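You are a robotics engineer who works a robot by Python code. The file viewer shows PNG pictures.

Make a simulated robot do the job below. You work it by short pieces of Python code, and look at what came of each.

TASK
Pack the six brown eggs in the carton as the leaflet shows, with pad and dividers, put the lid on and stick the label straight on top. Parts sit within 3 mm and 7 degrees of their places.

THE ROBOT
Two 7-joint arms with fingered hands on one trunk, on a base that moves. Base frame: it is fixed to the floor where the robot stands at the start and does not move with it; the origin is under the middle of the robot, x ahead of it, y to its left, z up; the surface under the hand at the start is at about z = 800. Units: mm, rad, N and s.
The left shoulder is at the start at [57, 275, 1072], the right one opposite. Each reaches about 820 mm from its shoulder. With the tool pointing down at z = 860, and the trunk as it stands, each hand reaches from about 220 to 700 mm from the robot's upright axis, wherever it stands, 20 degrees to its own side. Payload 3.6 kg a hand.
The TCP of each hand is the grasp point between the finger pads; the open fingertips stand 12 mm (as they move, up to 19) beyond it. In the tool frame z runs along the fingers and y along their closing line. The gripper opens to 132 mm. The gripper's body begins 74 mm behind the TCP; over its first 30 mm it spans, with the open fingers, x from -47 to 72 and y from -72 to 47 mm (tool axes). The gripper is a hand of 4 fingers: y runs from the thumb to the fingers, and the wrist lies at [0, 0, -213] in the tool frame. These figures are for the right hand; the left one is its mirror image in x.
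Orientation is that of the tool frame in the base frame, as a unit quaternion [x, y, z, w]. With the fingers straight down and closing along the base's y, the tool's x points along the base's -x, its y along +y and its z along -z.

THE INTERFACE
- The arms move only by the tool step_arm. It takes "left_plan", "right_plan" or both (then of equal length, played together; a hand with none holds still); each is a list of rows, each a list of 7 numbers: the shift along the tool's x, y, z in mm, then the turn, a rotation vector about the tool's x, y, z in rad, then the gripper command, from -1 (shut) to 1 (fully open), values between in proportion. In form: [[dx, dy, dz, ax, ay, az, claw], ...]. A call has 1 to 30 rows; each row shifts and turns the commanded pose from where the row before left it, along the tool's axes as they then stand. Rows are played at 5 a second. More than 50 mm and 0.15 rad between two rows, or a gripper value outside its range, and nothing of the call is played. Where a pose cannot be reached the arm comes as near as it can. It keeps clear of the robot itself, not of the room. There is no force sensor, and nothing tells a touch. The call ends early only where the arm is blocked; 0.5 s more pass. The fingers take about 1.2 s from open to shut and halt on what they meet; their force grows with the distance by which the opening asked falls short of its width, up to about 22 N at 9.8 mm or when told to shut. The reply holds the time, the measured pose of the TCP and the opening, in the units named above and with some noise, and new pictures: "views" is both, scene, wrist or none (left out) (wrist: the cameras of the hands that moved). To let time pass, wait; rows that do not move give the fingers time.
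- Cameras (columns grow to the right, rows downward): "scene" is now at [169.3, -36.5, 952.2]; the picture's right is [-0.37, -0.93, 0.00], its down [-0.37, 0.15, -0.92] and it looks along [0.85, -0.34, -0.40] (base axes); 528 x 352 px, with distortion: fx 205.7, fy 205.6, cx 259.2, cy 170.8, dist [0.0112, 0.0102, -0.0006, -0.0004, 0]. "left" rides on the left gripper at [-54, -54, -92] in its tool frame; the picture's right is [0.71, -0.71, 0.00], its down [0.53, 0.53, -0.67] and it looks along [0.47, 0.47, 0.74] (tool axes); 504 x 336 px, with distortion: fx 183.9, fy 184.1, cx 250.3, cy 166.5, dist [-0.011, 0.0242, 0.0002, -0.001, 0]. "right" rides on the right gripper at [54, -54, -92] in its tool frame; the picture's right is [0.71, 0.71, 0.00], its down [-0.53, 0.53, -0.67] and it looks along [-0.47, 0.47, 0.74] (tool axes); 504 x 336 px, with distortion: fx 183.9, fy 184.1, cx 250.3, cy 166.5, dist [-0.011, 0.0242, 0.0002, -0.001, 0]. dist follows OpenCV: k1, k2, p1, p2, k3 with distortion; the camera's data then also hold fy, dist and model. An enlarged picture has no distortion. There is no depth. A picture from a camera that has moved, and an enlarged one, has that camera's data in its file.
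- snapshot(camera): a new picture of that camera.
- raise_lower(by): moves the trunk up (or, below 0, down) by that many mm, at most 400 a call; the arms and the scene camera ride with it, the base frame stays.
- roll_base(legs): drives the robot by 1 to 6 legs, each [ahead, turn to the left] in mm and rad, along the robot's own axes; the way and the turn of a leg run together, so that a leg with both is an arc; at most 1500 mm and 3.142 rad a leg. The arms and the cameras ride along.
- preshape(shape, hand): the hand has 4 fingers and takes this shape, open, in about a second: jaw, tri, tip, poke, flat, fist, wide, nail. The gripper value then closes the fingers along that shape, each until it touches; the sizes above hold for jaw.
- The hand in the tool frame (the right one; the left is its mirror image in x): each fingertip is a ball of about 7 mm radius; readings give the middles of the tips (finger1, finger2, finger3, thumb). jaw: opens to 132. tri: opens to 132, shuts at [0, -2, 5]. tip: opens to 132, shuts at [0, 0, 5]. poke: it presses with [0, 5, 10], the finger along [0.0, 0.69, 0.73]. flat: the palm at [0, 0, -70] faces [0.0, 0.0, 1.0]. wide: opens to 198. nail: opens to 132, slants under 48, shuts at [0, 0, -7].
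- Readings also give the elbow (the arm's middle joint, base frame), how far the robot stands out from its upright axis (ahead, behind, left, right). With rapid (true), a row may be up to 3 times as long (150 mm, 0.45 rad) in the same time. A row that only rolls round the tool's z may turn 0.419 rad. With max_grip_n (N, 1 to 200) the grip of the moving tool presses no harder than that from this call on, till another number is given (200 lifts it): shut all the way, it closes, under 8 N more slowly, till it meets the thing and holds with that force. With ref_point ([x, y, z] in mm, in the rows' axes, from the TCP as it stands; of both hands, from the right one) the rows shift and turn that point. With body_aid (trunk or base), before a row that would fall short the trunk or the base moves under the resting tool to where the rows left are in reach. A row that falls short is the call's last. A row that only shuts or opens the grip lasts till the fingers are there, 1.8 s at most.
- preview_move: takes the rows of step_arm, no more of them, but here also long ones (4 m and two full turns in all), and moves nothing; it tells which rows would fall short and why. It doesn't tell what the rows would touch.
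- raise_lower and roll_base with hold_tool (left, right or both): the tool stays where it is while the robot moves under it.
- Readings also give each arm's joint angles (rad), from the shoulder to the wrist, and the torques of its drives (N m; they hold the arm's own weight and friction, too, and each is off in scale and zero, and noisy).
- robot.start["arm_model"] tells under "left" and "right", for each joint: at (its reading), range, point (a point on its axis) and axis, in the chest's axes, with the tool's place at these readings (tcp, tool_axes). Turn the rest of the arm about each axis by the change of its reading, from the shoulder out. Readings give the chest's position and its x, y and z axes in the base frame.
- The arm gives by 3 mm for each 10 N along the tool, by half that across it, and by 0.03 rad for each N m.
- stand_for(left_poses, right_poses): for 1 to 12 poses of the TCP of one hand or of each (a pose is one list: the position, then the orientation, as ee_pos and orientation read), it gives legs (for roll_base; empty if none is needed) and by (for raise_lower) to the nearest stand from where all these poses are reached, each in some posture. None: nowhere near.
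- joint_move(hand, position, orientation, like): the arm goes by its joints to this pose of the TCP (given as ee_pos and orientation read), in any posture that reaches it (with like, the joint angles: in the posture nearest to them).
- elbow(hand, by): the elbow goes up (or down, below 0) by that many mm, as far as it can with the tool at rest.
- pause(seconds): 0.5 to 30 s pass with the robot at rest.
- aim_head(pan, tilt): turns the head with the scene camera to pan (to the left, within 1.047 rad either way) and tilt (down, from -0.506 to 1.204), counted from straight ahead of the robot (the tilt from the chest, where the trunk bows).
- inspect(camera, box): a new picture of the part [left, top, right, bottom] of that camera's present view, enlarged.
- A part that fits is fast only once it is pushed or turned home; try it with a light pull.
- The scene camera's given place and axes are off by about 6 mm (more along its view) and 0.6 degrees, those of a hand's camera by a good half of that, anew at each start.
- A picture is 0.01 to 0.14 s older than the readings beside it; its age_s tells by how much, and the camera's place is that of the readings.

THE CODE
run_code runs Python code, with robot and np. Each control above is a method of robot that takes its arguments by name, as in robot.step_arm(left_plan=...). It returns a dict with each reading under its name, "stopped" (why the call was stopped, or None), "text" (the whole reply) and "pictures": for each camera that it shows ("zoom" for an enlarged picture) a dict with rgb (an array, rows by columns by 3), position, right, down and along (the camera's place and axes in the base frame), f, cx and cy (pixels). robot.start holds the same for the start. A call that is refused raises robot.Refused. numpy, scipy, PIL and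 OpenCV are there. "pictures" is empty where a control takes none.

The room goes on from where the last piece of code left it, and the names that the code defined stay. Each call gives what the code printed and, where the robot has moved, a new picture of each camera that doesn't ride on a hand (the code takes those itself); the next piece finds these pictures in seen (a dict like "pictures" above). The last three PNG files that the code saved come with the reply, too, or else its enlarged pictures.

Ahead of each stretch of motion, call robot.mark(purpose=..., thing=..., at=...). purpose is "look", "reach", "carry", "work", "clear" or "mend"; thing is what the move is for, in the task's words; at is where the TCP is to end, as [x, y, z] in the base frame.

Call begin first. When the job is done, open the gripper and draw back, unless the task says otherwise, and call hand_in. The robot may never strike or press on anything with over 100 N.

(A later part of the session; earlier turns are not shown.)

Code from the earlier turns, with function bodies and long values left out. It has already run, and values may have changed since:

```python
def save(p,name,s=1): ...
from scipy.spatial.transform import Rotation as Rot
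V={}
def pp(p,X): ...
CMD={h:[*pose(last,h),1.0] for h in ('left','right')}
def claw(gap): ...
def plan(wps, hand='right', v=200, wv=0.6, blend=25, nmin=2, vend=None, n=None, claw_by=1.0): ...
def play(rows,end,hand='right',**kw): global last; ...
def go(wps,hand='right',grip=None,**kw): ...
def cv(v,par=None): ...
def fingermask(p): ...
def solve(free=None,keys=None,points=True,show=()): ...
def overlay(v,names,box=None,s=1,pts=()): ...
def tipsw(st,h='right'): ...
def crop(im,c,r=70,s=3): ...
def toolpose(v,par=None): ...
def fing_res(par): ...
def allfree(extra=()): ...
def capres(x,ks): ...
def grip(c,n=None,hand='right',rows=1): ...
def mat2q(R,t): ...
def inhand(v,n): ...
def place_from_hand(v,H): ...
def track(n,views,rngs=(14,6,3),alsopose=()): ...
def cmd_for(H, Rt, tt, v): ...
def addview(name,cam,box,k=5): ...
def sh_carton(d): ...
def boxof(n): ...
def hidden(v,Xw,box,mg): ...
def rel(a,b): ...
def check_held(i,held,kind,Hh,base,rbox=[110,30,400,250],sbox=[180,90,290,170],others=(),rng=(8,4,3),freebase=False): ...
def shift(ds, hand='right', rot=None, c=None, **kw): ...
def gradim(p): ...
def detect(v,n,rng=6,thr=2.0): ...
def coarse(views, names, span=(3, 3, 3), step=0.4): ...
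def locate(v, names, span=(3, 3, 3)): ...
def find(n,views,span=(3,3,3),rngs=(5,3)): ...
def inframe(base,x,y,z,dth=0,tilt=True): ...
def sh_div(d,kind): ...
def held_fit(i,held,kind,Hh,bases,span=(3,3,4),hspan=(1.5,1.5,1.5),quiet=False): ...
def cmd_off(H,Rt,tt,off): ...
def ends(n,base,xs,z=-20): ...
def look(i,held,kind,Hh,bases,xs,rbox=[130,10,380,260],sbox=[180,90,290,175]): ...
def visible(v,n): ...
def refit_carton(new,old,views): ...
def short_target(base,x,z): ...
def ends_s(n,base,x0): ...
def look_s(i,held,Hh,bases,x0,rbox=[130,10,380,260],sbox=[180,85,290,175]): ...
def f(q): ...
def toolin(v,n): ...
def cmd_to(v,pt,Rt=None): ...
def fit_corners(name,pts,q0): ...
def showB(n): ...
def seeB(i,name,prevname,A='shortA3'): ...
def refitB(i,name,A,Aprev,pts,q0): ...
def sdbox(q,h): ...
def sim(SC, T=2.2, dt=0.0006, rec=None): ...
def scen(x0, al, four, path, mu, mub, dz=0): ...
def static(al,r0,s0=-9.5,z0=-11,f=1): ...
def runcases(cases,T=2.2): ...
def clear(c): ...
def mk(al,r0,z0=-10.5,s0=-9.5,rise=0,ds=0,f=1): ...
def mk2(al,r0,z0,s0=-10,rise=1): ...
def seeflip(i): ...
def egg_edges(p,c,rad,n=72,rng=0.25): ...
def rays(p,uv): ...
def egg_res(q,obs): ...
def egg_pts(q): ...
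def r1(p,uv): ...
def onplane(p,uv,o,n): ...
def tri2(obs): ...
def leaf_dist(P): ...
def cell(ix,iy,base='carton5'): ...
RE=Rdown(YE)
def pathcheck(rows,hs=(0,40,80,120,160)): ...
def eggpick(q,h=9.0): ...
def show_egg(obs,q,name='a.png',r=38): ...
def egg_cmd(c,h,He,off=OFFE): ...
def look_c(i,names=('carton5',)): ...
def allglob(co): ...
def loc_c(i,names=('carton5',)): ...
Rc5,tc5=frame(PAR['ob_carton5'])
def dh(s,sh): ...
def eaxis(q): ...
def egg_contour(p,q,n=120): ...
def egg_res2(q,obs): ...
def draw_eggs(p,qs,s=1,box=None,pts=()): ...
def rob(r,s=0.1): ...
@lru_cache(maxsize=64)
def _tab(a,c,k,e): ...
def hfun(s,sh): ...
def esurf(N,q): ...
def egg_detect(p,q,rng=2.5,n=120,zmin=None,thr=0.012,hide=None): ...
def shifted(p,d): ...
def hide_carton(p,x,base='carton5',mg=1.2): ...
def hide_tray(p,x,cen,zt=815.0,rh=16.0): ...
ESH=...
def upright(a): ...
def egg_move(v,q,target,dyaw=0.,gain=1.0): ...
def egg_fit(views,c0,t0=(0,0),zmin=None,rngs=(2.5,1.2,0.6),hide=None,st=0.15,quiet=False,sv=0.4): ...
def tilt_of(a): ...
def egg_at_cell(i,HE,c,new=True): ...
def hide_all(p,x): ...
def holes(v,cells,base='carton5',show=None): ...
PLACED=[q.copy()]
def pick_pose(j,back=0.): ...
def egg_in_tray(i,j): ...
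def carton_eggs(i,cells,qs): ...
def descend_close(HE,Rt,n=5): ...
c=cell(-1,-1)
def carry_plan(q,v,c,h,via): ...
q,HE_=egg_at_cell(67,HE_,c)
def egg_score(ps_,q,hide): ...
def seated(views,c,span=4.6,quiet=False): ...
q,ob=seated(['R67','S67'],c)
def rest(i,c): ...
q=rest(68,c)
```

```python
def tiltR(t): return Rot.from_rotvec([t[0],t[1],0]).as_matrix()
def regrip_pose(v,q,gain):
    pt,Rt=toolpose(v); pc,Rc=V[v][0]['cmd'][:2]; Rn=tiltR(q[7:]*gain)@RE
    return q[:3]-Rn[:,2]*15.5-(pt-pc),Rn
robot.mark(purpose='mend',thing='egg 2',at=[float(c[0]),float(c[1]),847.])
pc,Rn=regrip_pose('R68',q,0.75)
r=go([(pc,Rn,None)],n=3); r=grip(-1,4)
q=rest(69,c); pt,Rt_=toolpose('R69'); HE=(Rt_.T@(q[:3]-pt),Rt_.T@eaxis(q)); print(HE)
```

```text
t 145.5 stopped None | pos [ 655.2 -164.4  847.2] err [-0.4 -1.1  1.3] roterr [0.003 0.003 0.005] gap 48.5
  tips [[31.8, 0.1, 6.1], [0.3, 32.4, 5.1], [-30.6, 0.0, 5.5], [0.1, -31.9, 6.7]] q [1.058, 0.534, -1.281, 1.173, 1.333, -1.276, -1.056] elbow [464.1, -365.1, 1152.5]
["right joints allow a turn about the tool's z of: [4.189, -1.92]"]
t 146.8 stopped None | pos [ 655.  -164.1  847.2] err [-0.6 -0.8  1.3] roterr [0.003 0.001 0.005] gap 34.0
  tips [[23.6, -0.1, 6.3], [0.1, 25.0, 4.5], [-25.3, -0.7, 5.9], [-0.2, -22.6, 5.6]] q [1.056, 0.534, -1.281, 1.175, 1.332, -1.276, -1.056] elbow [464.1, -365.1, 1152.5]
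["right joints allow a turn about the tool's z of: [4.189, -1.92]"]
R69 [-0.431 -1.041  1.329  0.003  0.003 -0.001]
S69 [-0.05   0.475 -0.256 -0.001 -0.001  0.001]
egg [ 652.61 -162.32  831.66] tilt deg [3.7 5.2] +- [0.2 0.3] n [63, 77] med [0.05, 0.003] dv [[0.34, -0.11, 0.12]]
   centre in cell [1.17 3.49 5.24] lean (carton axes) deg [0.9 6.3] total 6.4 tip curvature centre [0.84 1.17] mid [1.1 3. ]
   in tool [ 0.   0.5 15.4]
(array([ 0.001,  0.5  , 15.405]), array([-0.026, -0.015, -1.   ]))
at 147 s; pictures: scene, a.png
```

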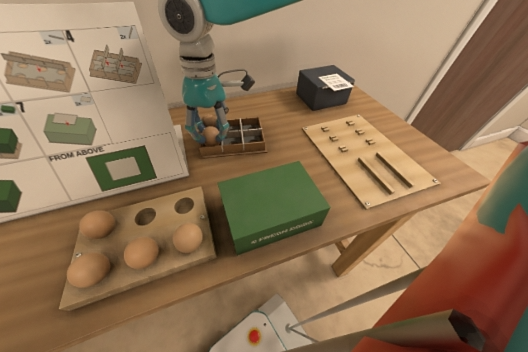

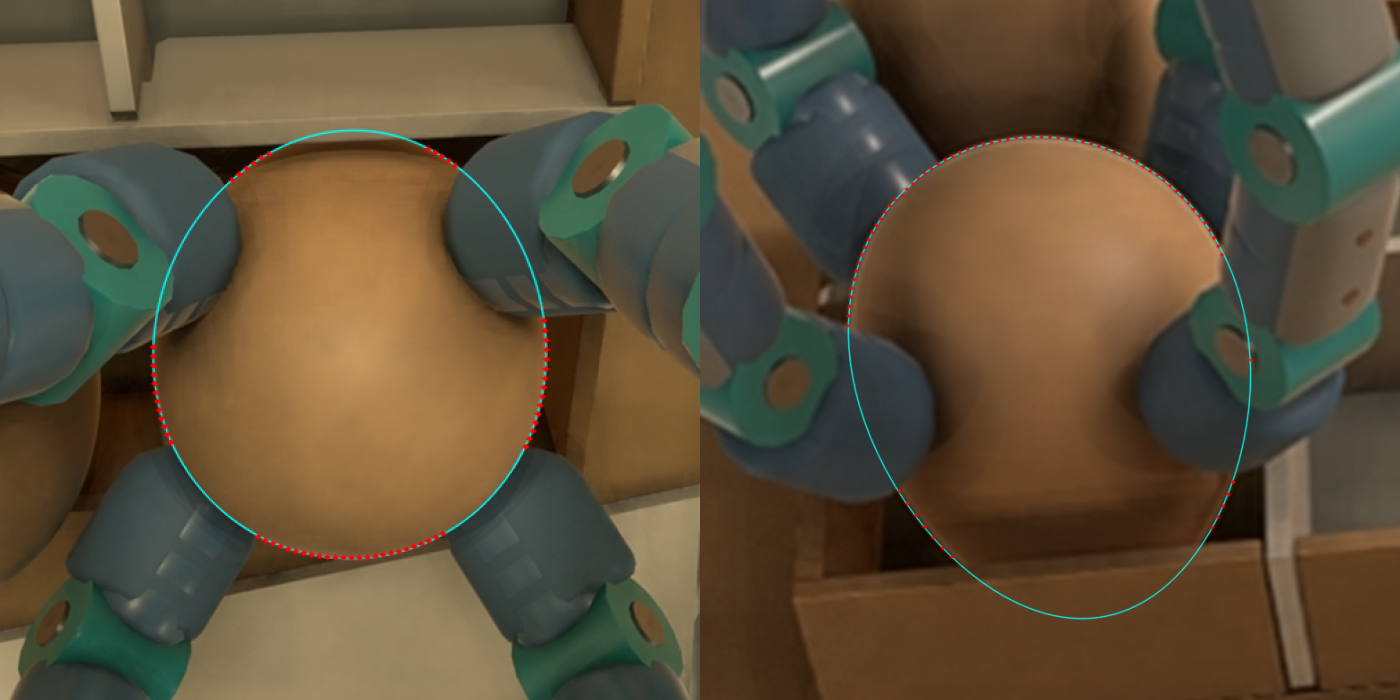

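```python
def egg_to(v,q,c,side,h,lean=3.0,off=2.2,gain=1.0):
    """command pose: egg centre off mm toward the wall on 'side' (carton axes), leaning that way"""
    pt,Rt=toolpose(v); pc,Rc=V[v][0]['cmd'][:2]; u=Rc5@np.r_[side,0.]
    at=u*np.sin(np.radians(lean))+np.array([0,0,np.cos(np.radians(lean))]); a=eaxis(q); w=np.cross(a,at)
    U=Rot.from_rotvec(gain*w/max(np.linalg.norm(w),1e-9)*np.arccos(min(1,a@at))).as_matrix()
    return c+u*off+[0,0,h]-U@(q[:3]-pt)-(pt-pc),U@Rc
def held(i,HE,c):
    q,Hn=egg_at_cell(i,HE,c); a=Rc5.T@eaxis(q); o=Rc5.T@(q[:3]-c)
    print('   lean (carton axes)',np.degrees(a[:2]).round(1),'curv. centre',(o-21*a)[:2].round(2),'mid',(o-4.5*a)[:2].round(2)); return q,Hn
pc,Rc_=egg_to('R69',q,c,(0,-1),7.6,off=2.0); p0,R0=CMD['right'][:2]
Rm=Rot.from_rotvec(0.25*Rot.from_matrix(Rc_@R0.T).as_rotvec()).as_matrix()@R0
rows,end=plan([(p0+(pc-p0)*[.25,.25,0]+[0,0,2.6],Rm,None),(pc,Rc_,None)],n=5,blend=2); print(np.round(rows,2)); print(pathcheck(rows,hs=(0,40,80,120)))
r=play(rows,end)
q,HE=held(70,HE,c)
```

```text
[[ 0.82  1.2  -1.57  0.02 -0.02 -0.   -1.  ]
 [ 1.18  1.7  -0.76  0.03 -0.03 -0.   -1.  ]
 [ 1.16  1.66  0.09  0.03 -0.03 -0.   -1.  ]
 [ 1.1   1.58  0.    0.03 -0.02 -0.   -1.  ]
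 [ 0.48  0.69 -0.03  0.01 -0.01 -0.   -1.  ]]
[[ 655 -162  848   68    0]
 [ 653 -161  848   66    0]
 [ 651 -160  848   64    0]
 [ 650 -159  848   62    0]
 [ 649 -158  848   62    0]]
t 148.1 stopped None | pos [ 651.1 -160.2  848.6] err [ 2.  -1.9  0.3] roterr [0.002 0.003 0.003] gap 34.0
  tips [[23.6, -0.1, 6.3], [0.1, 25.0, 4.5], [-25.0, -0.4, 4.9], [-0.2, -22.6, 5.6]] q [1.082, 0.567, -1.372, 1.354, 1.161, -1.25, -0.824] elbow [467.6, -372.0, 1159.6]
["right joints allow a turn about the tool's z of: [4.538, -2.269]"]
R70 [1.492 0.019 0.579 0.001 0.004 0.001]
S70 [-0.031  0.422 -0.324 -0.001 -0.001  0.001]
egg [ 648.72 -158.83  834.29] tilt deg [-1.6 -3. ] +- [0.2 0.2] n [86, 78] med [0.006, 0.046] dv [[0.09, 0.09, 0.22]]
in tool [ 0.09  0.52 15.39] [-0.024 -0.008 -1.   ] true-cmd [-1.35 -0.54  1.31] 
centre in cell [-0.13 -1.57  7.87] at pad level [-0.1   0.03]
   lean (carton axes) [-0.1 -3.4] curv. centre [-0.11 -0.32] mid [-0.13 -1.3 ]
at 148 s; pictures: scene, a.png
```

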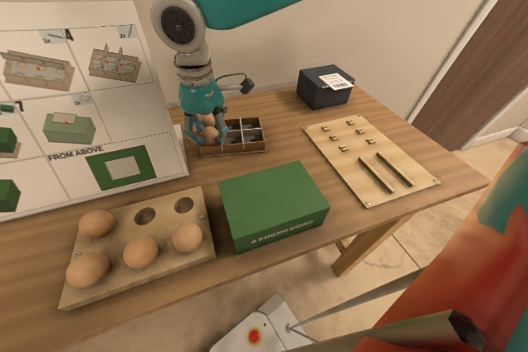

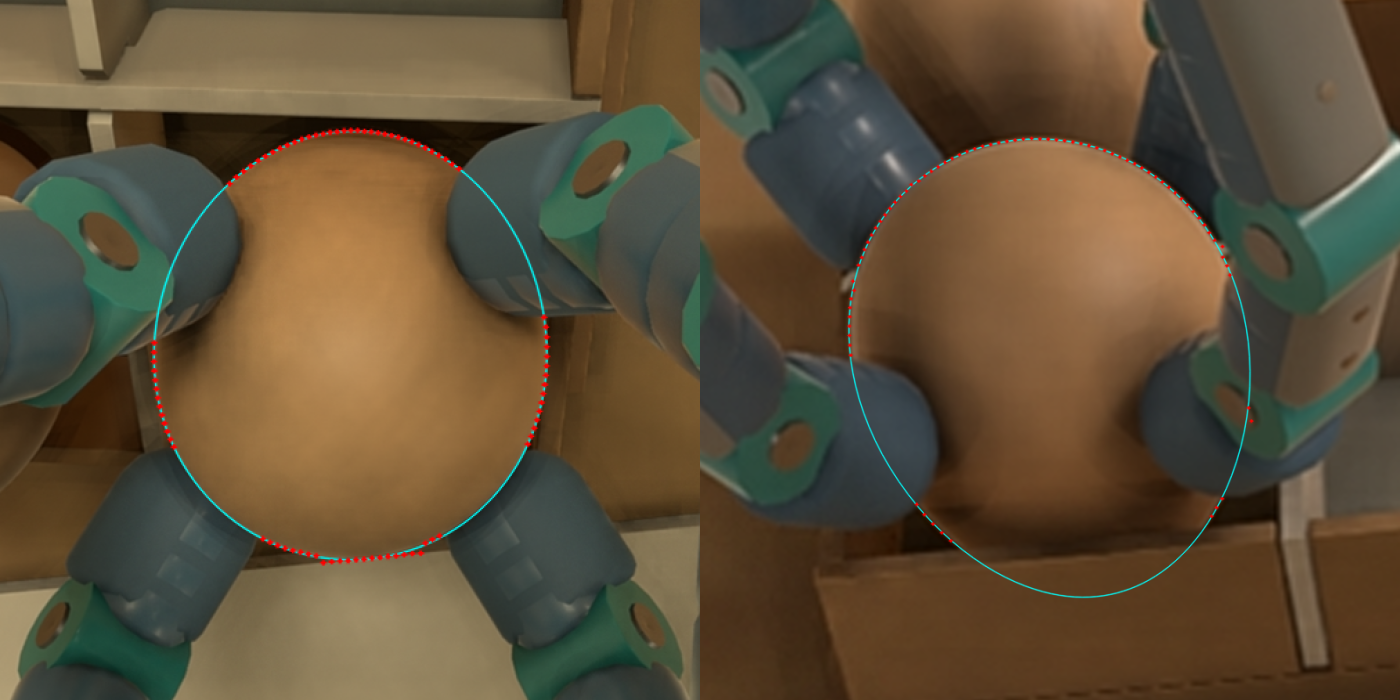

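```python
pc,Rc_=egg_to('R70',q,c,(0,-1),5.2,off=2.3,gain=0.5)
r=go([(pc,Rc_,None)],n=2)
q,HE=held(71,HE,c)
```

```text
t 148.8 stopped None | pos [ 648.6 -159.7  848.3] err [ 0.1 -1.6  2.6] roterr [-0.002 -0.002  0.001] gap 34.0
  tips [[23.6, -0.1, 6.3], [0.1, 25.0, 4.5], [-25.0, -0.4, 4.9], [-0.2, -22.6, 5.6]] q [1.079, 0.565, -1.372, 1.354, 1.157, -1.246, -0.824] elbow [465.5, -371.6, 1156.4]
["right joints allow a turn about the tool's z of: [4.538, -2.269]"]
R71 [ 0.406 -0.237  0.284  0.001  0.001 -0.   ]
S71 [ 0.022  0.463 -0.25  -0.001 -0.001  0.001]
egg [ 647.71 -159.    832.08] tilt deg [-1.2 -3.1] +- [0.3 0.3] n [70, 75] med [0.042, 0.015] dv [[0.07, 0.1, 0.37]]
in tool [ 0.08  0.46 15.39] [-0.019 -0.016 -1.   ] true-cmd [-1.72 -0.82  1.78] 
centre in cell [ 0.49 -2.38  5.67] at pad level [ 0.31 -0.8 ]
   lean (carton axes) [ 0.4 -3.3] curv. centre [ 0.35 -1.15] mid [ 0.46 -2.12]
at 149 s; pictures: scene, a.png
```

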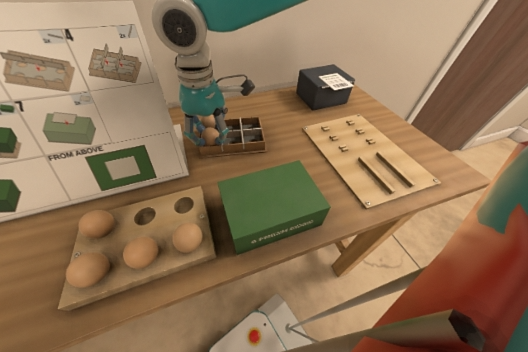

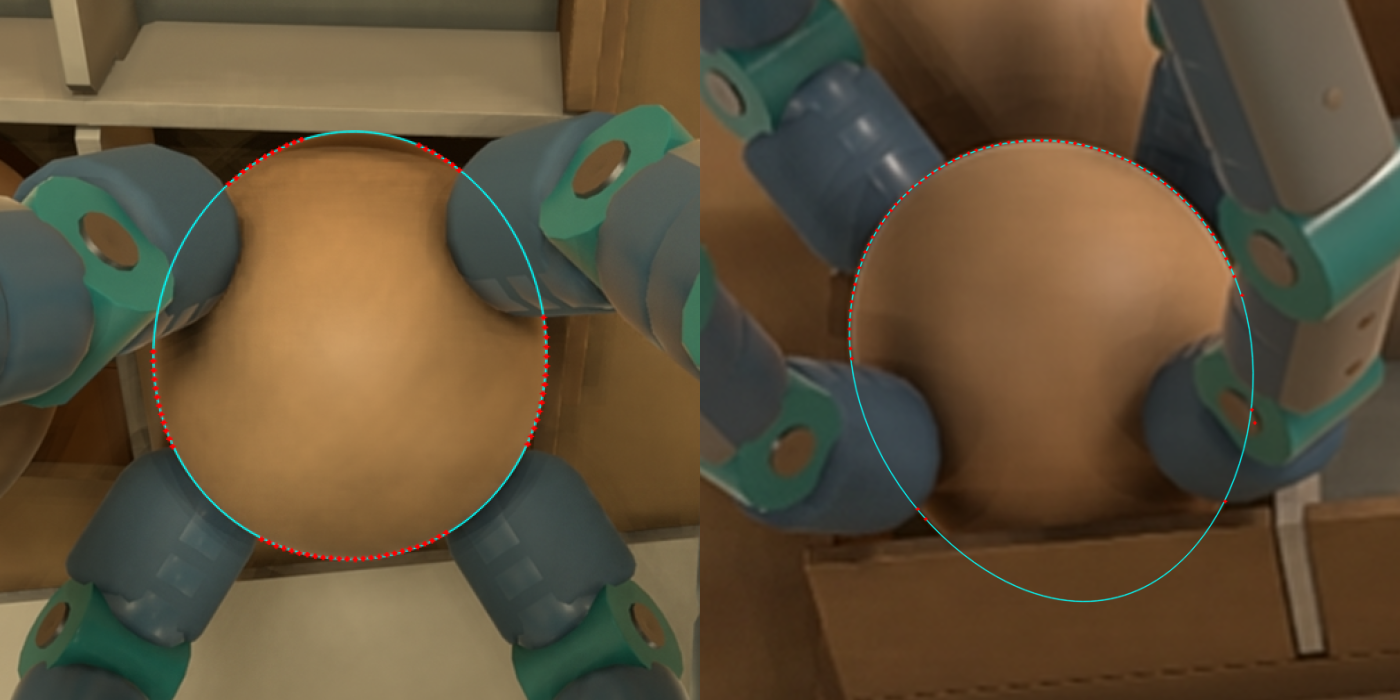

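```python
def soft_release(g=48.5):
    p,R,_=CMD['right']; rows=[[0,0,0,0,0,0,-1.0],[0,0,0,0,0,0,claw(42)],[0,0,0,0,0,0,claw(g)]]
    return play(rows,[p,R,claw(g)],max_grip_n=1)
robot.mark(purpose='clear',thing='egg 2',at=[float(c[0]),float(c[1]),880.])
r=soft_release(); print(CMD['right'][2])
q=rest(72,c); save(V['R72'][0],'b.png')
```

```text
t 150.4 stopped None | pos [ 647.8 -160.7  846.1] err [-0.7 -2.6  0.4] roterr [-0.002 -0.002  0.002] gap 48.6
  tips [[30.7, -0.5, 5.0], [0.3, 31.1, 4.6], [-30.4, 0.2, 5.0], [0.5, -30.4, 4.6]] q [1.077, 0.565, -1.372, 1.353, 1.157, -1.246, -0.824] elbow [466.6, -371.8, 1155.5]
["right joints allow a turn about the tool's z of: [4.538, -2.269]"]
-0.26515151515151514
R72 [ 0.878 -2.011  0.353  0.003  0.002  0.001]
S72 [ 0.002  0.412 -0.152 -0.001 -0.001  0.001]
egg [ 646.55 -160.51  832.08] tilt deg [ 1.4 -5.1] +- [0.3 0.3] n [121, 93] med [0.047, 0.005] dv [[0.38, -0.08, -0.0]]
   centre in cell [ 2.36 -2.72  5.66] lean (carton axes) deg [ 3.6 -3.9] total 5.3 tip curvature centre [ 1.05 -1.3 ] mid [ 2.08 -2.41]
   in tool [ 1.05 -0.95 14.41]
at 150 s; pictures: scene, a.png, b.png
```

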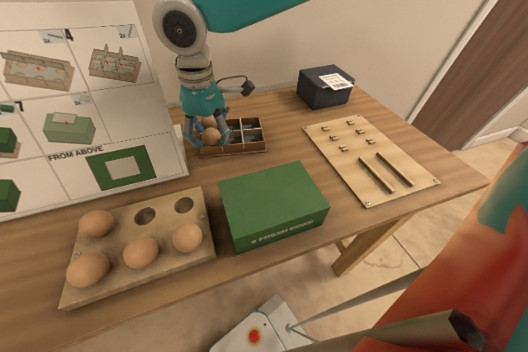

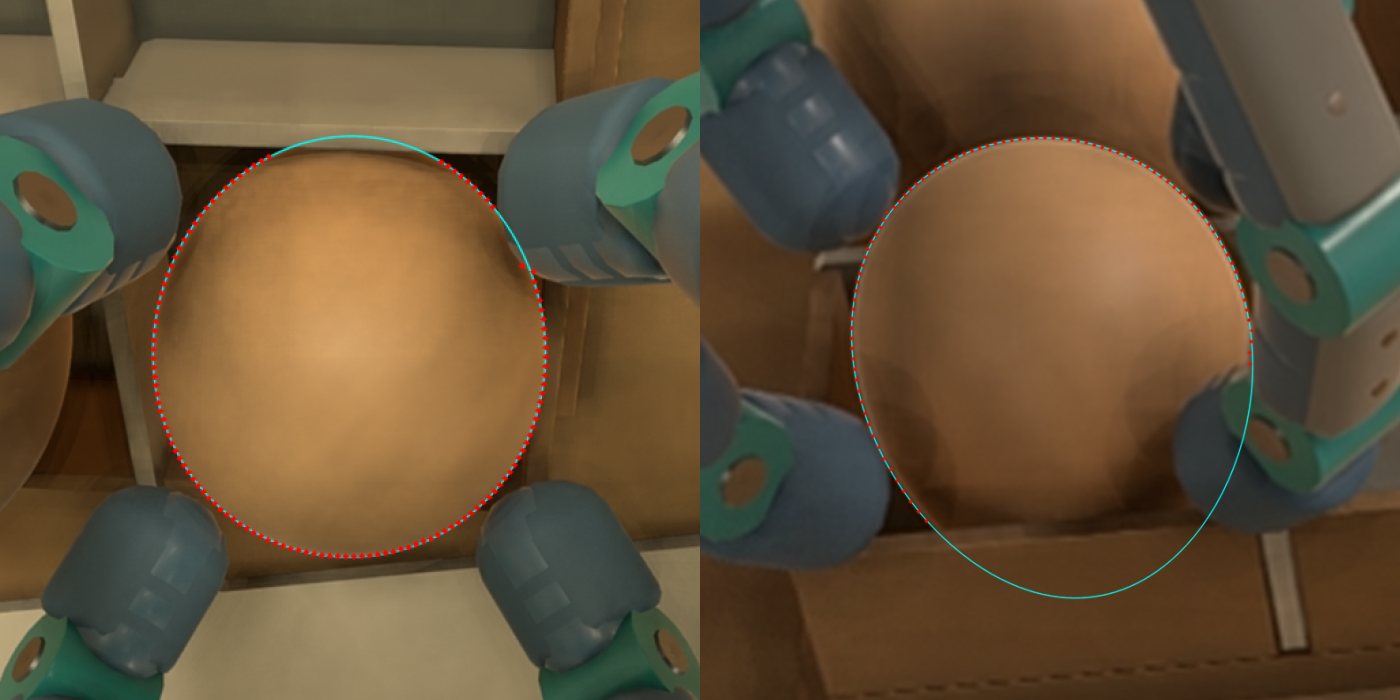

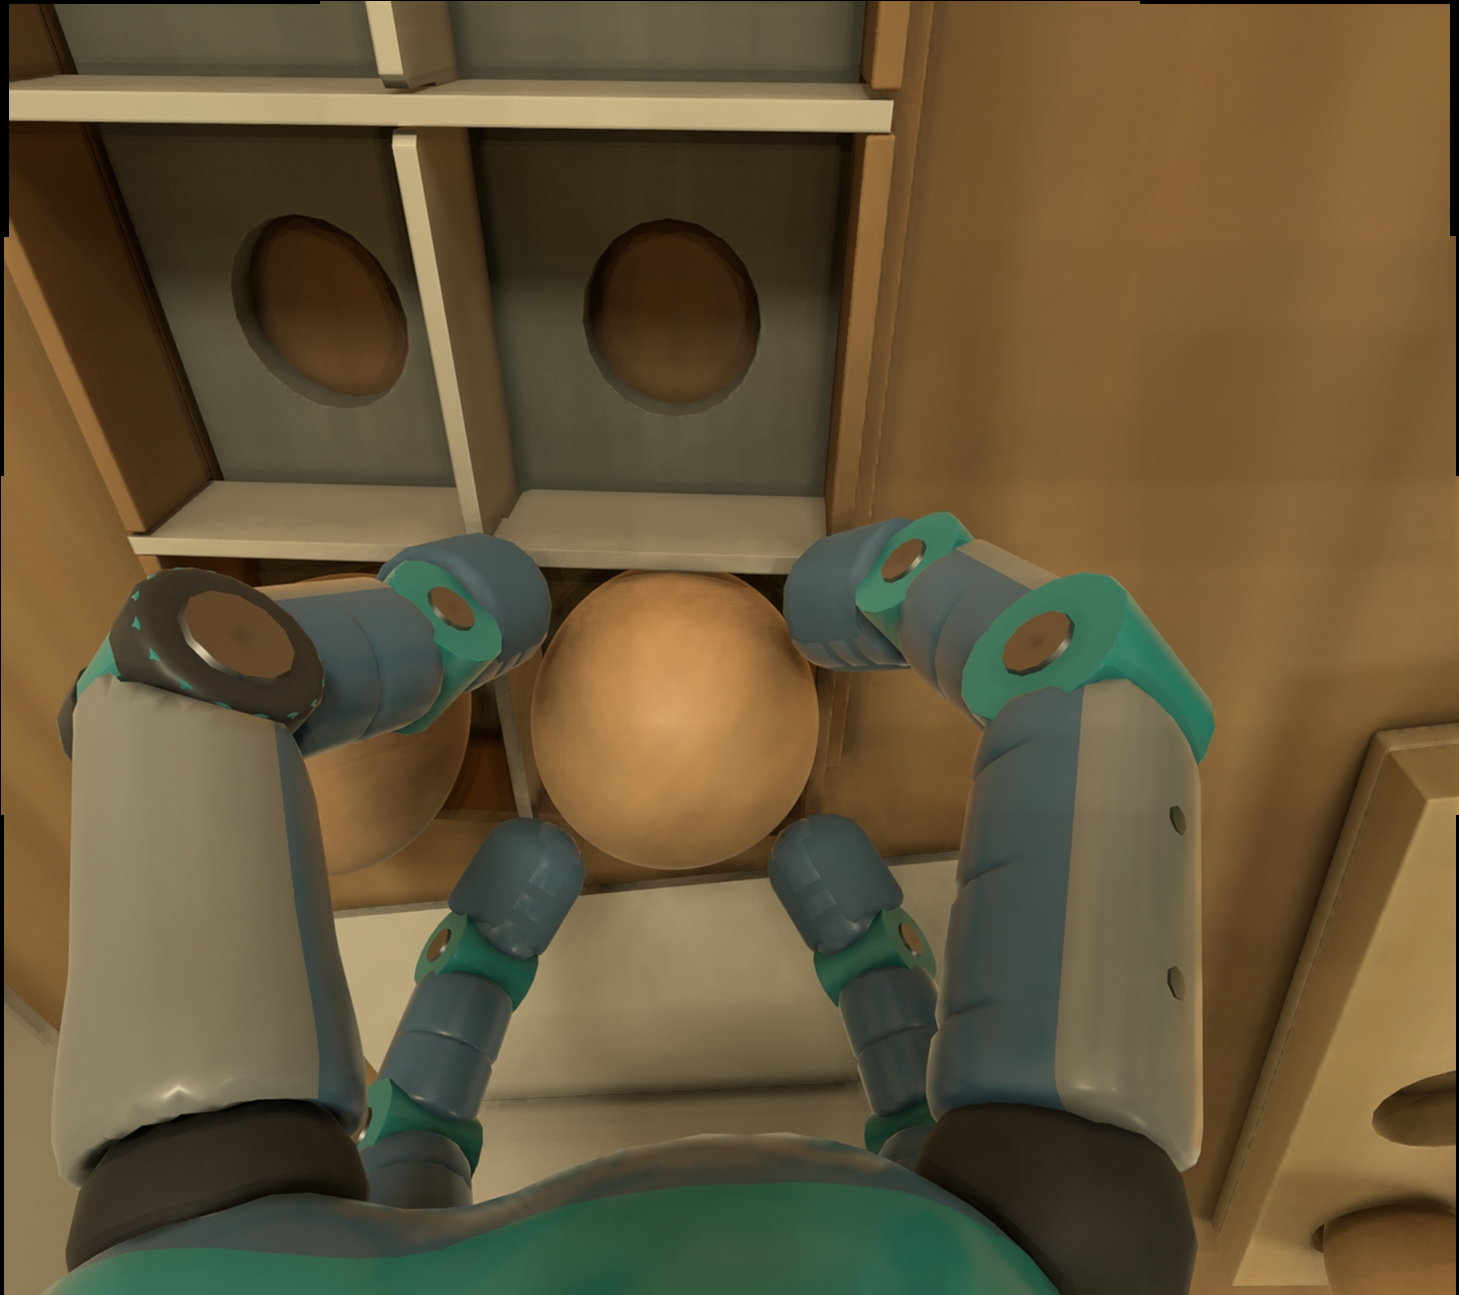

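```python
PLACED=[PLACED[0],q.copy()]
c=cell(-1,1); e=PLACED[0]; p0=CMD['right'][0].copy()
OFFK=np.array([-1.7,-0.6,1.2]); pk=e[:3]+[0,0,16]-OFFK
robot.mark(purpose='mend',thing='egg 1',at=[float(x) for x in pk])
wps=[(p0+[-1.5,0,32],None,None),(pk+[0,0,32],RE,claw(54)),(pk+[0,0,13],RE,claw(54))]
rows,end=plan(wps,v=120,blend=8); print(pathcheck(rows,hs=(0,50,100,150,213)))
r=play(rows,end)
PLACED=[PLACED[1]]
q=rest(73,c); print('egg 2:'); q2,_=seated(['R73','S73'],cell(-1,-1)); save(V['R73'][0],'b.png')
```

```text
[[ 648 -158  856   62   48]
 [ 648 -158  874   62   48]
 [ 662 -164  878   65   50]
 [ 679 -171  878   67   51]
 [ 696 -178  877   69   53]
 [ 699 -180  865   70   54]
 [ 699 -180  859   71   54]]
t 152.3 stopped None | pos [ 697.5 -180.   861.3] err [-1.6 -0.4  2. ] roterr [-0.001  0.004  0.001] gap 53.2
  tips [[33.5, -0.1, 4.8], [-0.5, 32.6, 6.0], [-33.5, -1.2, 4.9], [0.1, -32.5, 4.6]] q [1.127, 0.489, -1.293, 1.014, 1.323, -1.283, -1.133] elbow [478.7, -345.8, 1164.8]
["right joints allow a turn about the tool's z of: [4.189, -1.745]"]
R73 [0.136 0.541 0.354 0.    0.003 0.003]
S73 [-0.167  0.349 -0.07  -0.001 -0.001  0.001]
egg [ 698.73 -179.95  830.71] tilt deg [-2.5 13.7] +- [0.2 0.2] n [150, 75] med [0.049, 0.055] dv [[-0.02, -0.39, 0.75]]
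   centre in cell [-4.42  4.12  4.29] lean (carton axes) deg [-8.5 10.9] total 13.9 tip curvature centre [-1.32  0.13] mid [-3.75  3.26]
   in tool [-2.07 -0.92 29.89]
egg 2:
egg [ 646.45 -160.35  832.07] tilt deg [ 1.7 -3.5] +- [0.3 0.5] n [54, 102] med [0.048, 0.044] dv [[0.92, -0.43, -0.4]]
   centre in cell [ 2.26 -2.88  5.65] lean (carton axes) deg [ 3.2 -2.3] total 3.9 tip curvature centre [ 1.1  -2.02] mid [ 2.02 -2.69]
at 152 s; pictures: scene, a.png, b.png
```

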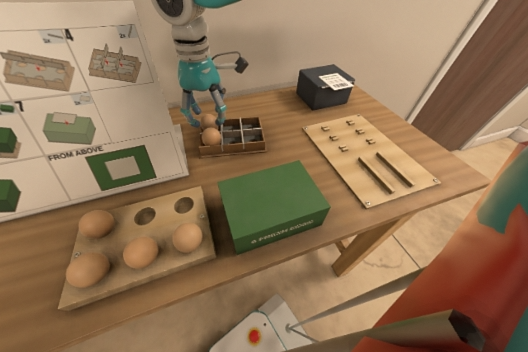

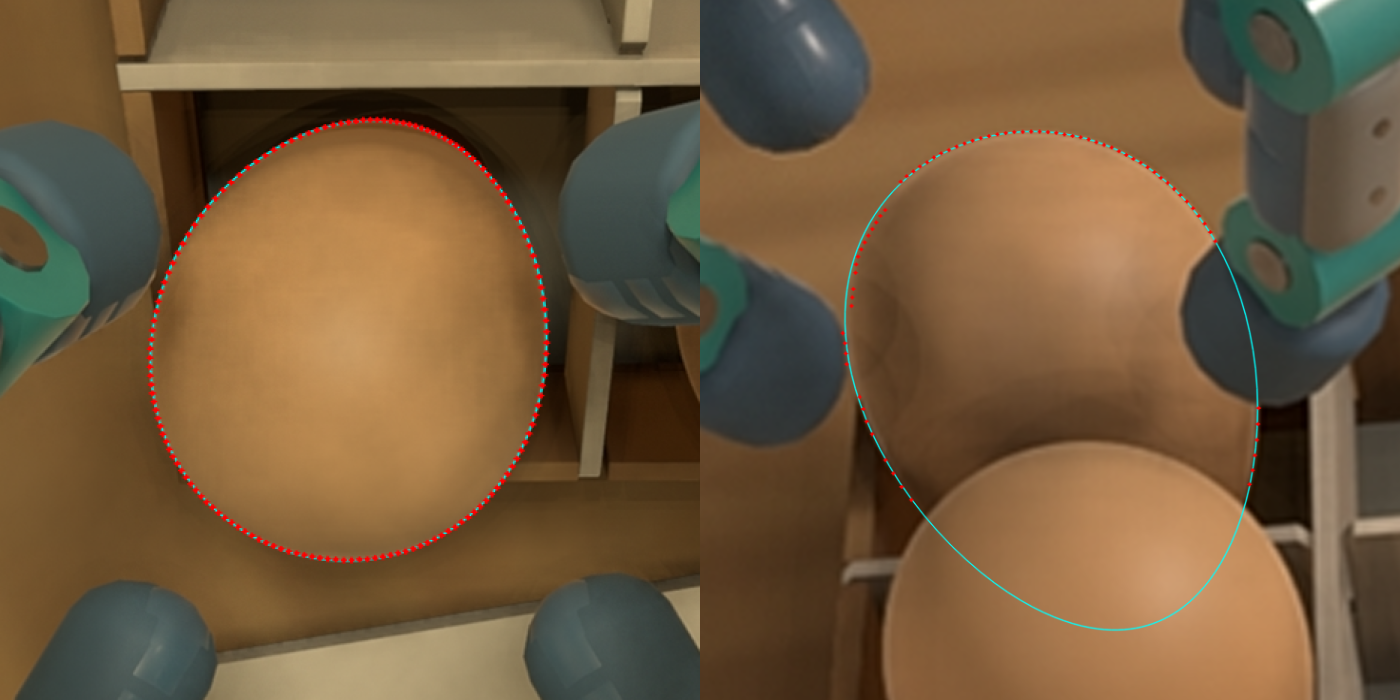

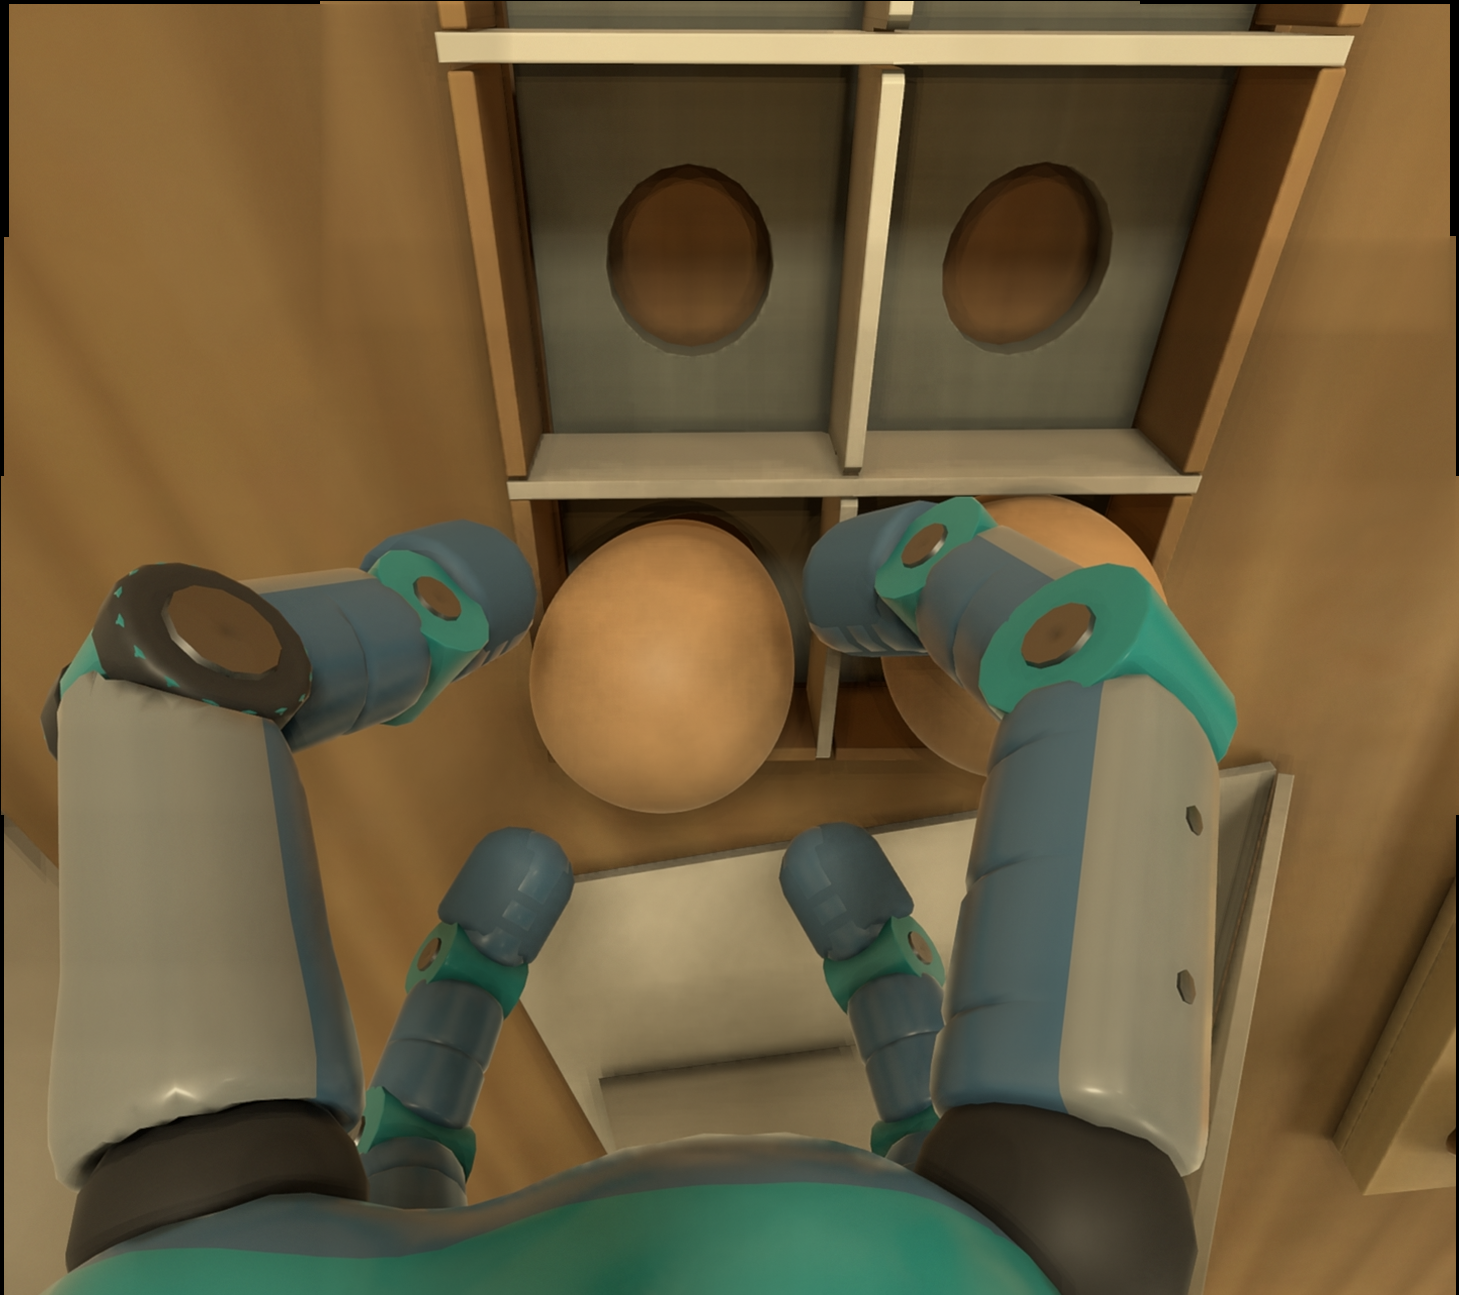

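```python
def leanvec(l): 
    a=Rc5@np.r_[np.sin(np.radians(l)),0.]; a[2]=np.sqrt(1-a@a); return a
def handR(l): return upright(leanvec(np.array(l,float))).T@RE
pt,Rt_=toolpose('R73'); Rn=handR((0,6)); pc=q[:3]-Rn[:,2]*16.0-(pt-CMD['right'][0])+[0,0,0.4]
rows,end=plan([(pc,Rn,None)],n=4); print(pathcheck(rows,hs=(0,50,100,150,213))); print(robot.preview_move(right_plan=rows)['text'][:40])
r=play(rows,end); r=grip(-1,4)
pt0=q.copy()
addview('R74','right',[110,0,400,260],5); addview('S74','scene',[180,85,290,175],6); loc_c(74,['carton5','Bseat','Aseat'])
q,ob=egg_fit(['R74','S74'],q[:3],q[7:],hide=hide_all,rngs=(1.5,0.8,0.5),st=0.05); show_egg(ob,q)
pt,Rt_=toolpose('R74'); HE=(Rt_.T@(q[:3]-pt),Rt_.T@eaxis(q)); print(HE,Rc5.T@(q[:3]-c),np.degrees(Rc5.T@eaxis(q)))
```

```text
[[ 700 -180  856   71   54]
 [ 701 -180  852   72   54]
 [ 702 -180  848   74   54]
 [ 703 -181  846   76   54]]
every row is in reach
right fingertips a
t 153.3 stopped None | pos [ 702.6 -182.1  846.6] err [ 0.  -1.5  0.9] roterr [-0.     0.002  0.001] gap 53.2
  tips [[33.5, -0.1, 4.8], [-0.5, 32.6, 6.0], [-33.5, -1.2, 4.9], [0.1, -32.5, 4.6]] q [1.126, 0.396, -1.251, 0.771, 1.415, -1.309, -1.321] elbow [477.4, -321.6, 1156.3]
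["right joints allow a turn about the tool's z of: [4.363, -1.571]"]
t 154.6 stopped None | pos [ 702.9 -182.5  847. ] err [ 0.3 -1.9  1.3] roterr [-0.004  0.001 -0.001] gap 34.6
  tips [[25.2, -0.1, 5.5], [0.3, 24.8, 4.2], [-24.3, -0.5, 5.6], [0.7, -24.8, 4.9]] q [1.127, 0.398, -1.253, 0.773, 1.415, -1.309, -1.318] elbow [480.2, -319.5, 1157.0]
["right joints allow a turn about the tool's z of: [4.363, -1.571]"]
R74 [0.645 0.314 1.381 0.001 0.003 0.002]
S74 [-0.211  0.3   -0.166 -0.001 -0.001  0.001]
egg [ 698.44 -180.32  830.87] tilt deg [-1.1 15.3] +- [0.2 0.2] n [91, 63] med [0.049, 0.049] dv [[0.01, -0.27, 0.52]]
(array([ 1.166, -0.007, 16.9  ]), array([-0.181,  0.01 , -0.983])) [-3.96   4.025  4.456] [-7.962 12.952 55.242]
at 155 s; pictures: scene, a.png
```

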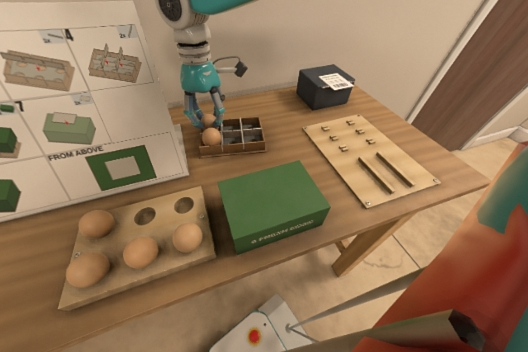

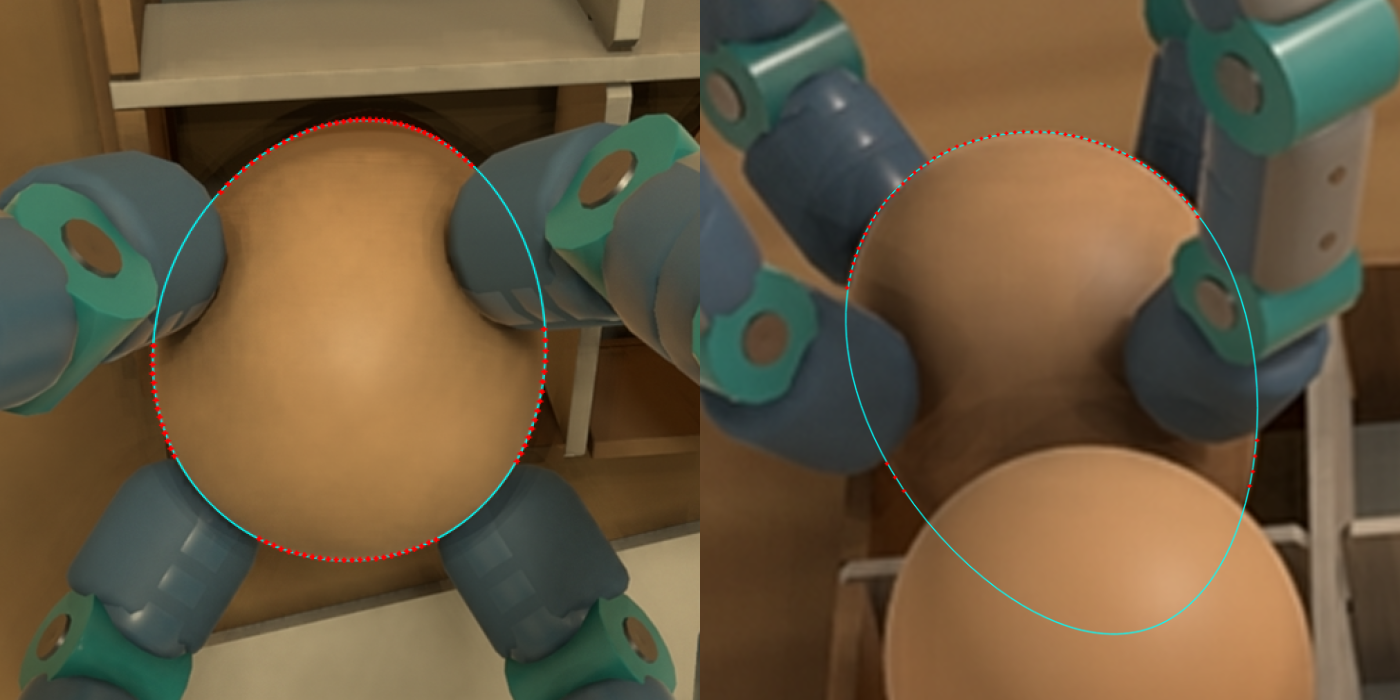

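```python
U1=np.array([-1,1])/2**.5; HO=Rc5@np.array([-0.15,-0.25,0])
pc,Rc_=egg_to('R74',q,c+HO,U1,7.6,lean=2.5,off=2.5); p0,R0=CMD['right'][:2]
Rm=Rot.from_rotvec(0.25*Rot.from_matrix(Rc_@R0.T).as_rotvec()).as_matrix()@R0
rows,end=plan([(p0+(pc-p0)*[.25,.25,0]+[0,0,3.0],Rm,None),(pc,Rc_,None)],n=5,blend=2); print(np.round(rows,2)); print(pathcheck(rows,hs=(0,50,100,150,213)))
r=play(rows,end)
def held(i,HE,c):
    q,Hn=egg_at_cell(i,HE,c); a=Rc5.T@eaxis(q); o=Rc5.T@(q[:3]-c)
    print('   lean (carton axes)',np.degrees(a[:2]).round(1),'m16',(o-16.2*a)[:2].round(2),'mid',(o-4.5*a)[:2].round(2)); return q,Hn
q,HE=held(75,HE,c)
```

```text
[[ 1.26  0.36 -1.84  0.01 -0.04 -0.   -1.  ]
 [ 1.76  0.41 -1.03  0.02 -0.05 -0.   -1.  ]
 [ 1.71  0.35 -0.12  0.02 -0.05 -0.   -1.  ]
 [ 1.62  0.34 -0.21  0.01 -0.05 -0.   -1.  ]
 [ 0.7   0.15 -0.13  0.01 -0.02 -0.   -1.  ]]
[[ 701 -181  848   77    0]
 [ 700 -181  849   81    0]
 [ 698 -181  849   82    0]
 [ 696 -181  849   84    0]
 [ 696 -181  849   85    0]]
t 156.0 stopped None | pos [ 695.6 -182.6  849.8] err [-0.  -1.2  0.8] roterr [-0.004  0.003 -0.003] gap 32.7
  tips [[24.4, -0.3, 5.0], [-0.3, 24.0, 6.1], [-23.3, -0.1, 5.7], [-0.1, -23.7, 6.6]] q [1.079, 0.585, -1.332, 1.204, 1.223, -1.127, -1.012] elbow [466.6, -375.1, 1158.8]
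["right joints allow a turn about the tool's z of: [4.712, -1.92]"]
R75 [ 2.043 -0.179  0.851  0.003  0.004  0.003]
S75 [-0.088  0.336 -0.087 -0.001 -0.     0.001]
egg [ 694.54 -180.66  833.16] tilt deg [-1.1  3.2] +- [0.3 0.2] n [79, 70] med [0.046, 0.052] dv [[-0.02, -0.45, 0.27]]
in tool [ 0.78  0.05 17.57] [-0.191  0.011 -0.981] true-cmd [-2.49  0.03  1.68] 
centre in cell [-1.86  0.72  6.75] at pad level [-0.73 -0.38]
   lean (carton axes) [-2.4  2.3] m16 [-1.18  0.06] mid [-1.67  0.54]
at 156 s; pictures: scene, a.png
```

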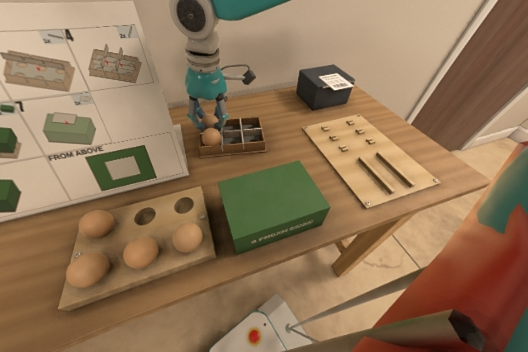

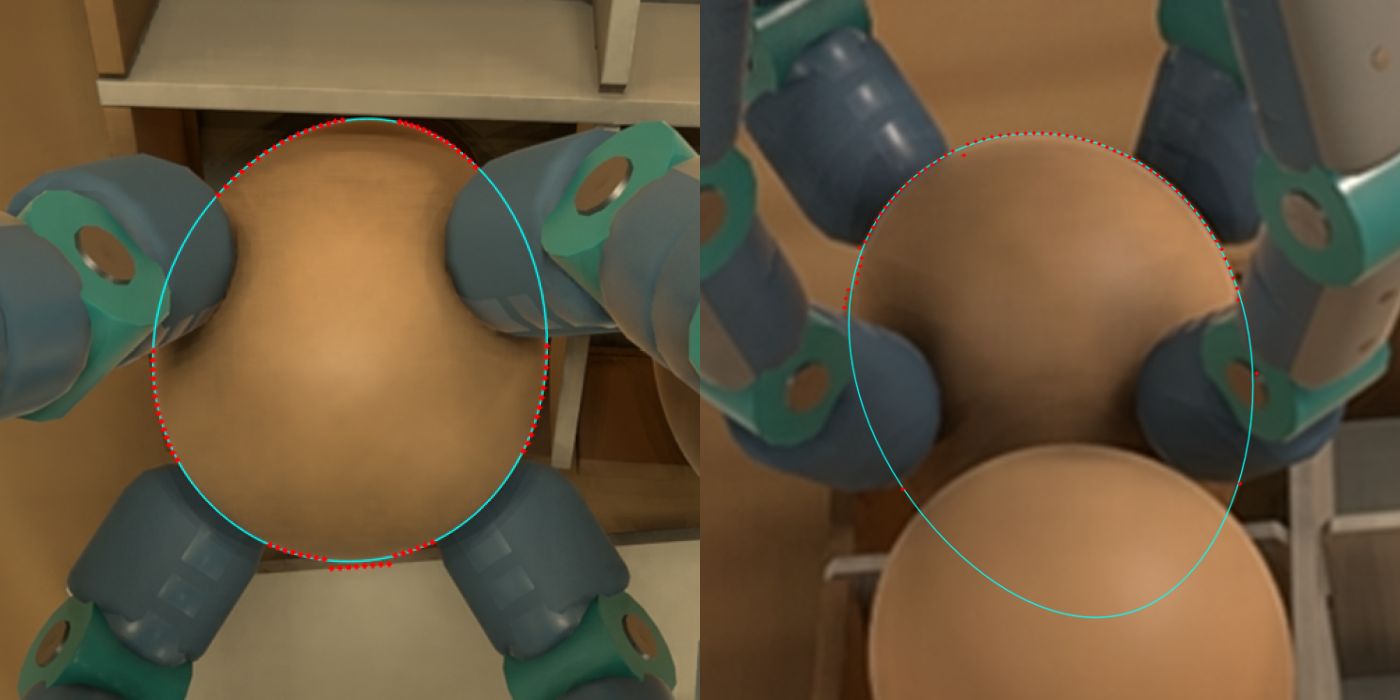

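```python
pc,Rc_=egg_to('R75',q,c+HO,U1,5.2,lean=2.5,off=2.8,gain=0.8)
r=go([(pc,Rc_,None)],n=2)
q,HE=held(76,HE,c); holes('R76',[(0,1),(0,-1)])
```

```text
t 157.3 stopped None | pos [ 697.  -184.1  849.2] err [ 0.6 -2.4  1.8] roterr [-0.004  0.001 -0.003] gap 32.8
  tips [[24.4, -0.3, 5.0], [-0.3, 24.0, 6.1], [-23.3, -0.1, 5.7], [-0.1, -23.7, 6.6]] q [1.072, 0.588, -1.332, 1.21, 1.211, -1.114, -1.007] elbow [464.1, -378.7, 1159.8]
["right joints allow a turn about the tool's z of: [4.712, -1.92]"]
R76 [ 0.373 -0.126  0.605 -0.     0.003  0.002]
S76 [-0.114  0.301 -0.092 -0.001 -0.001  0.001]
egg [ 695.44 -181.86  831.67] tilt deg [0.5 2.2] +- [0.4 0.3] n [66, 71] med [0.04, 0.057] dv [[0.14, -0.31, 0.39]]
in tool [ 0.85 -0.03 16.97] [-0.179 -0.011 -0.984] true-cmd [-2.49 -0.78  1.15] 
centre in cell [-1.21  2.07  5.26] at pad level [-0.94  1.03]
   lean (carton axes) [-0.6  2.2] m16 [-1.05  1.45] mid [-1.17  1.9 ]
R76 (0, 1) [ 0.14 -0.39 11.85] 96 0.038
R76 (0, -1) [ 0.43 -0.28 11.89] 96 0.041
at 157 s; pictures: scene, a.png
```

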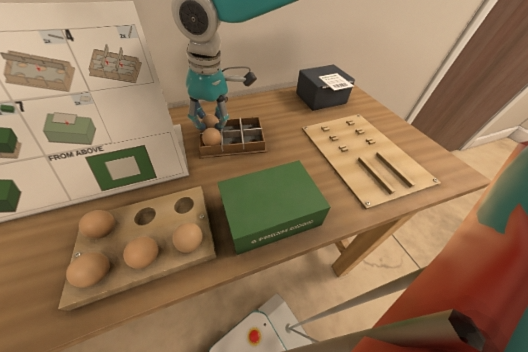

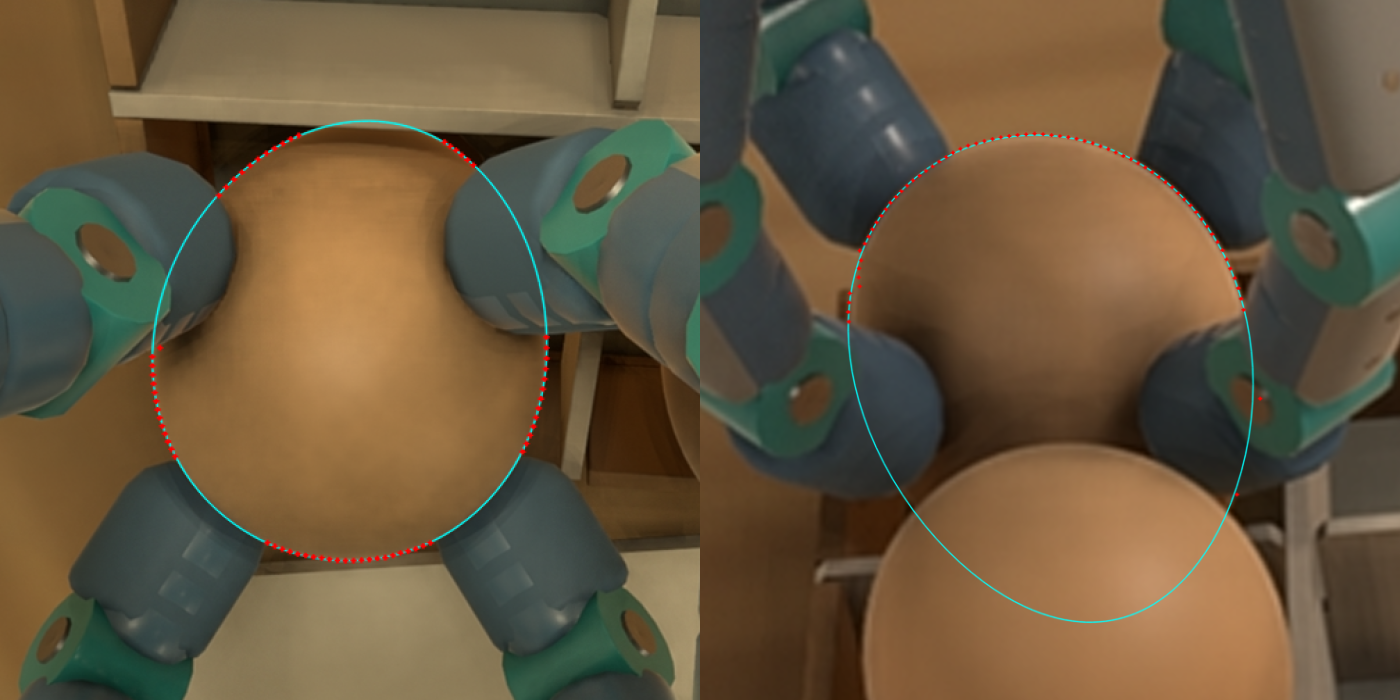

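```python
robot.mark(purpose='clear',thing='egg 1',at=[float(c[0]),float(c[1]),880.])
r=soft_release()
q=rest(77,c); save(V['R77'][0],'b.png')
```

```text
t 159.0 stopped None | pos [ 696.  -183.3  848.7] err [-0.4 -1.6  1.3] roterr [-0.004  0.003 -0.003] gap 48.6
  tips [[29.6, 0.1, 5.7], [-0.4, 30.0, 5.1], [-30.9, 0.1, 5.3], [0.0, -31.4, 5.2]] q [1.072, 0.588, -1.333, 1.208, 1.211, -1.114, -1.009] elbow [464.1, -378.7, 1159.8]
["right joints allow a turn about the tool's z of: [4.712, -1.92]"]
R77 [ 1.014 -0.196  0.232 -0.     0.003 -0.002]
S77 [-0.091  0.394 -0.229 -0.001 -0.001  0.002]
egg [ 693.99 -186.19  831.96] tilt deg [ 7.8 -0.8] +- [0.4 0.3] n [103, 79] med [0.05, 0.055] dv [[0.24, -0.3, -0.14]]
   centre in cell [3.3  2.78 5.55] lean (carton axes) deg [7.3 2.9] total 7.8 tip curvature centre [0.64 1.71] mid [2.73 2.55]
   in tool [ 2.89 -3.46 15.53]
at 159 s; pictures: scene, a.png, b.png
```

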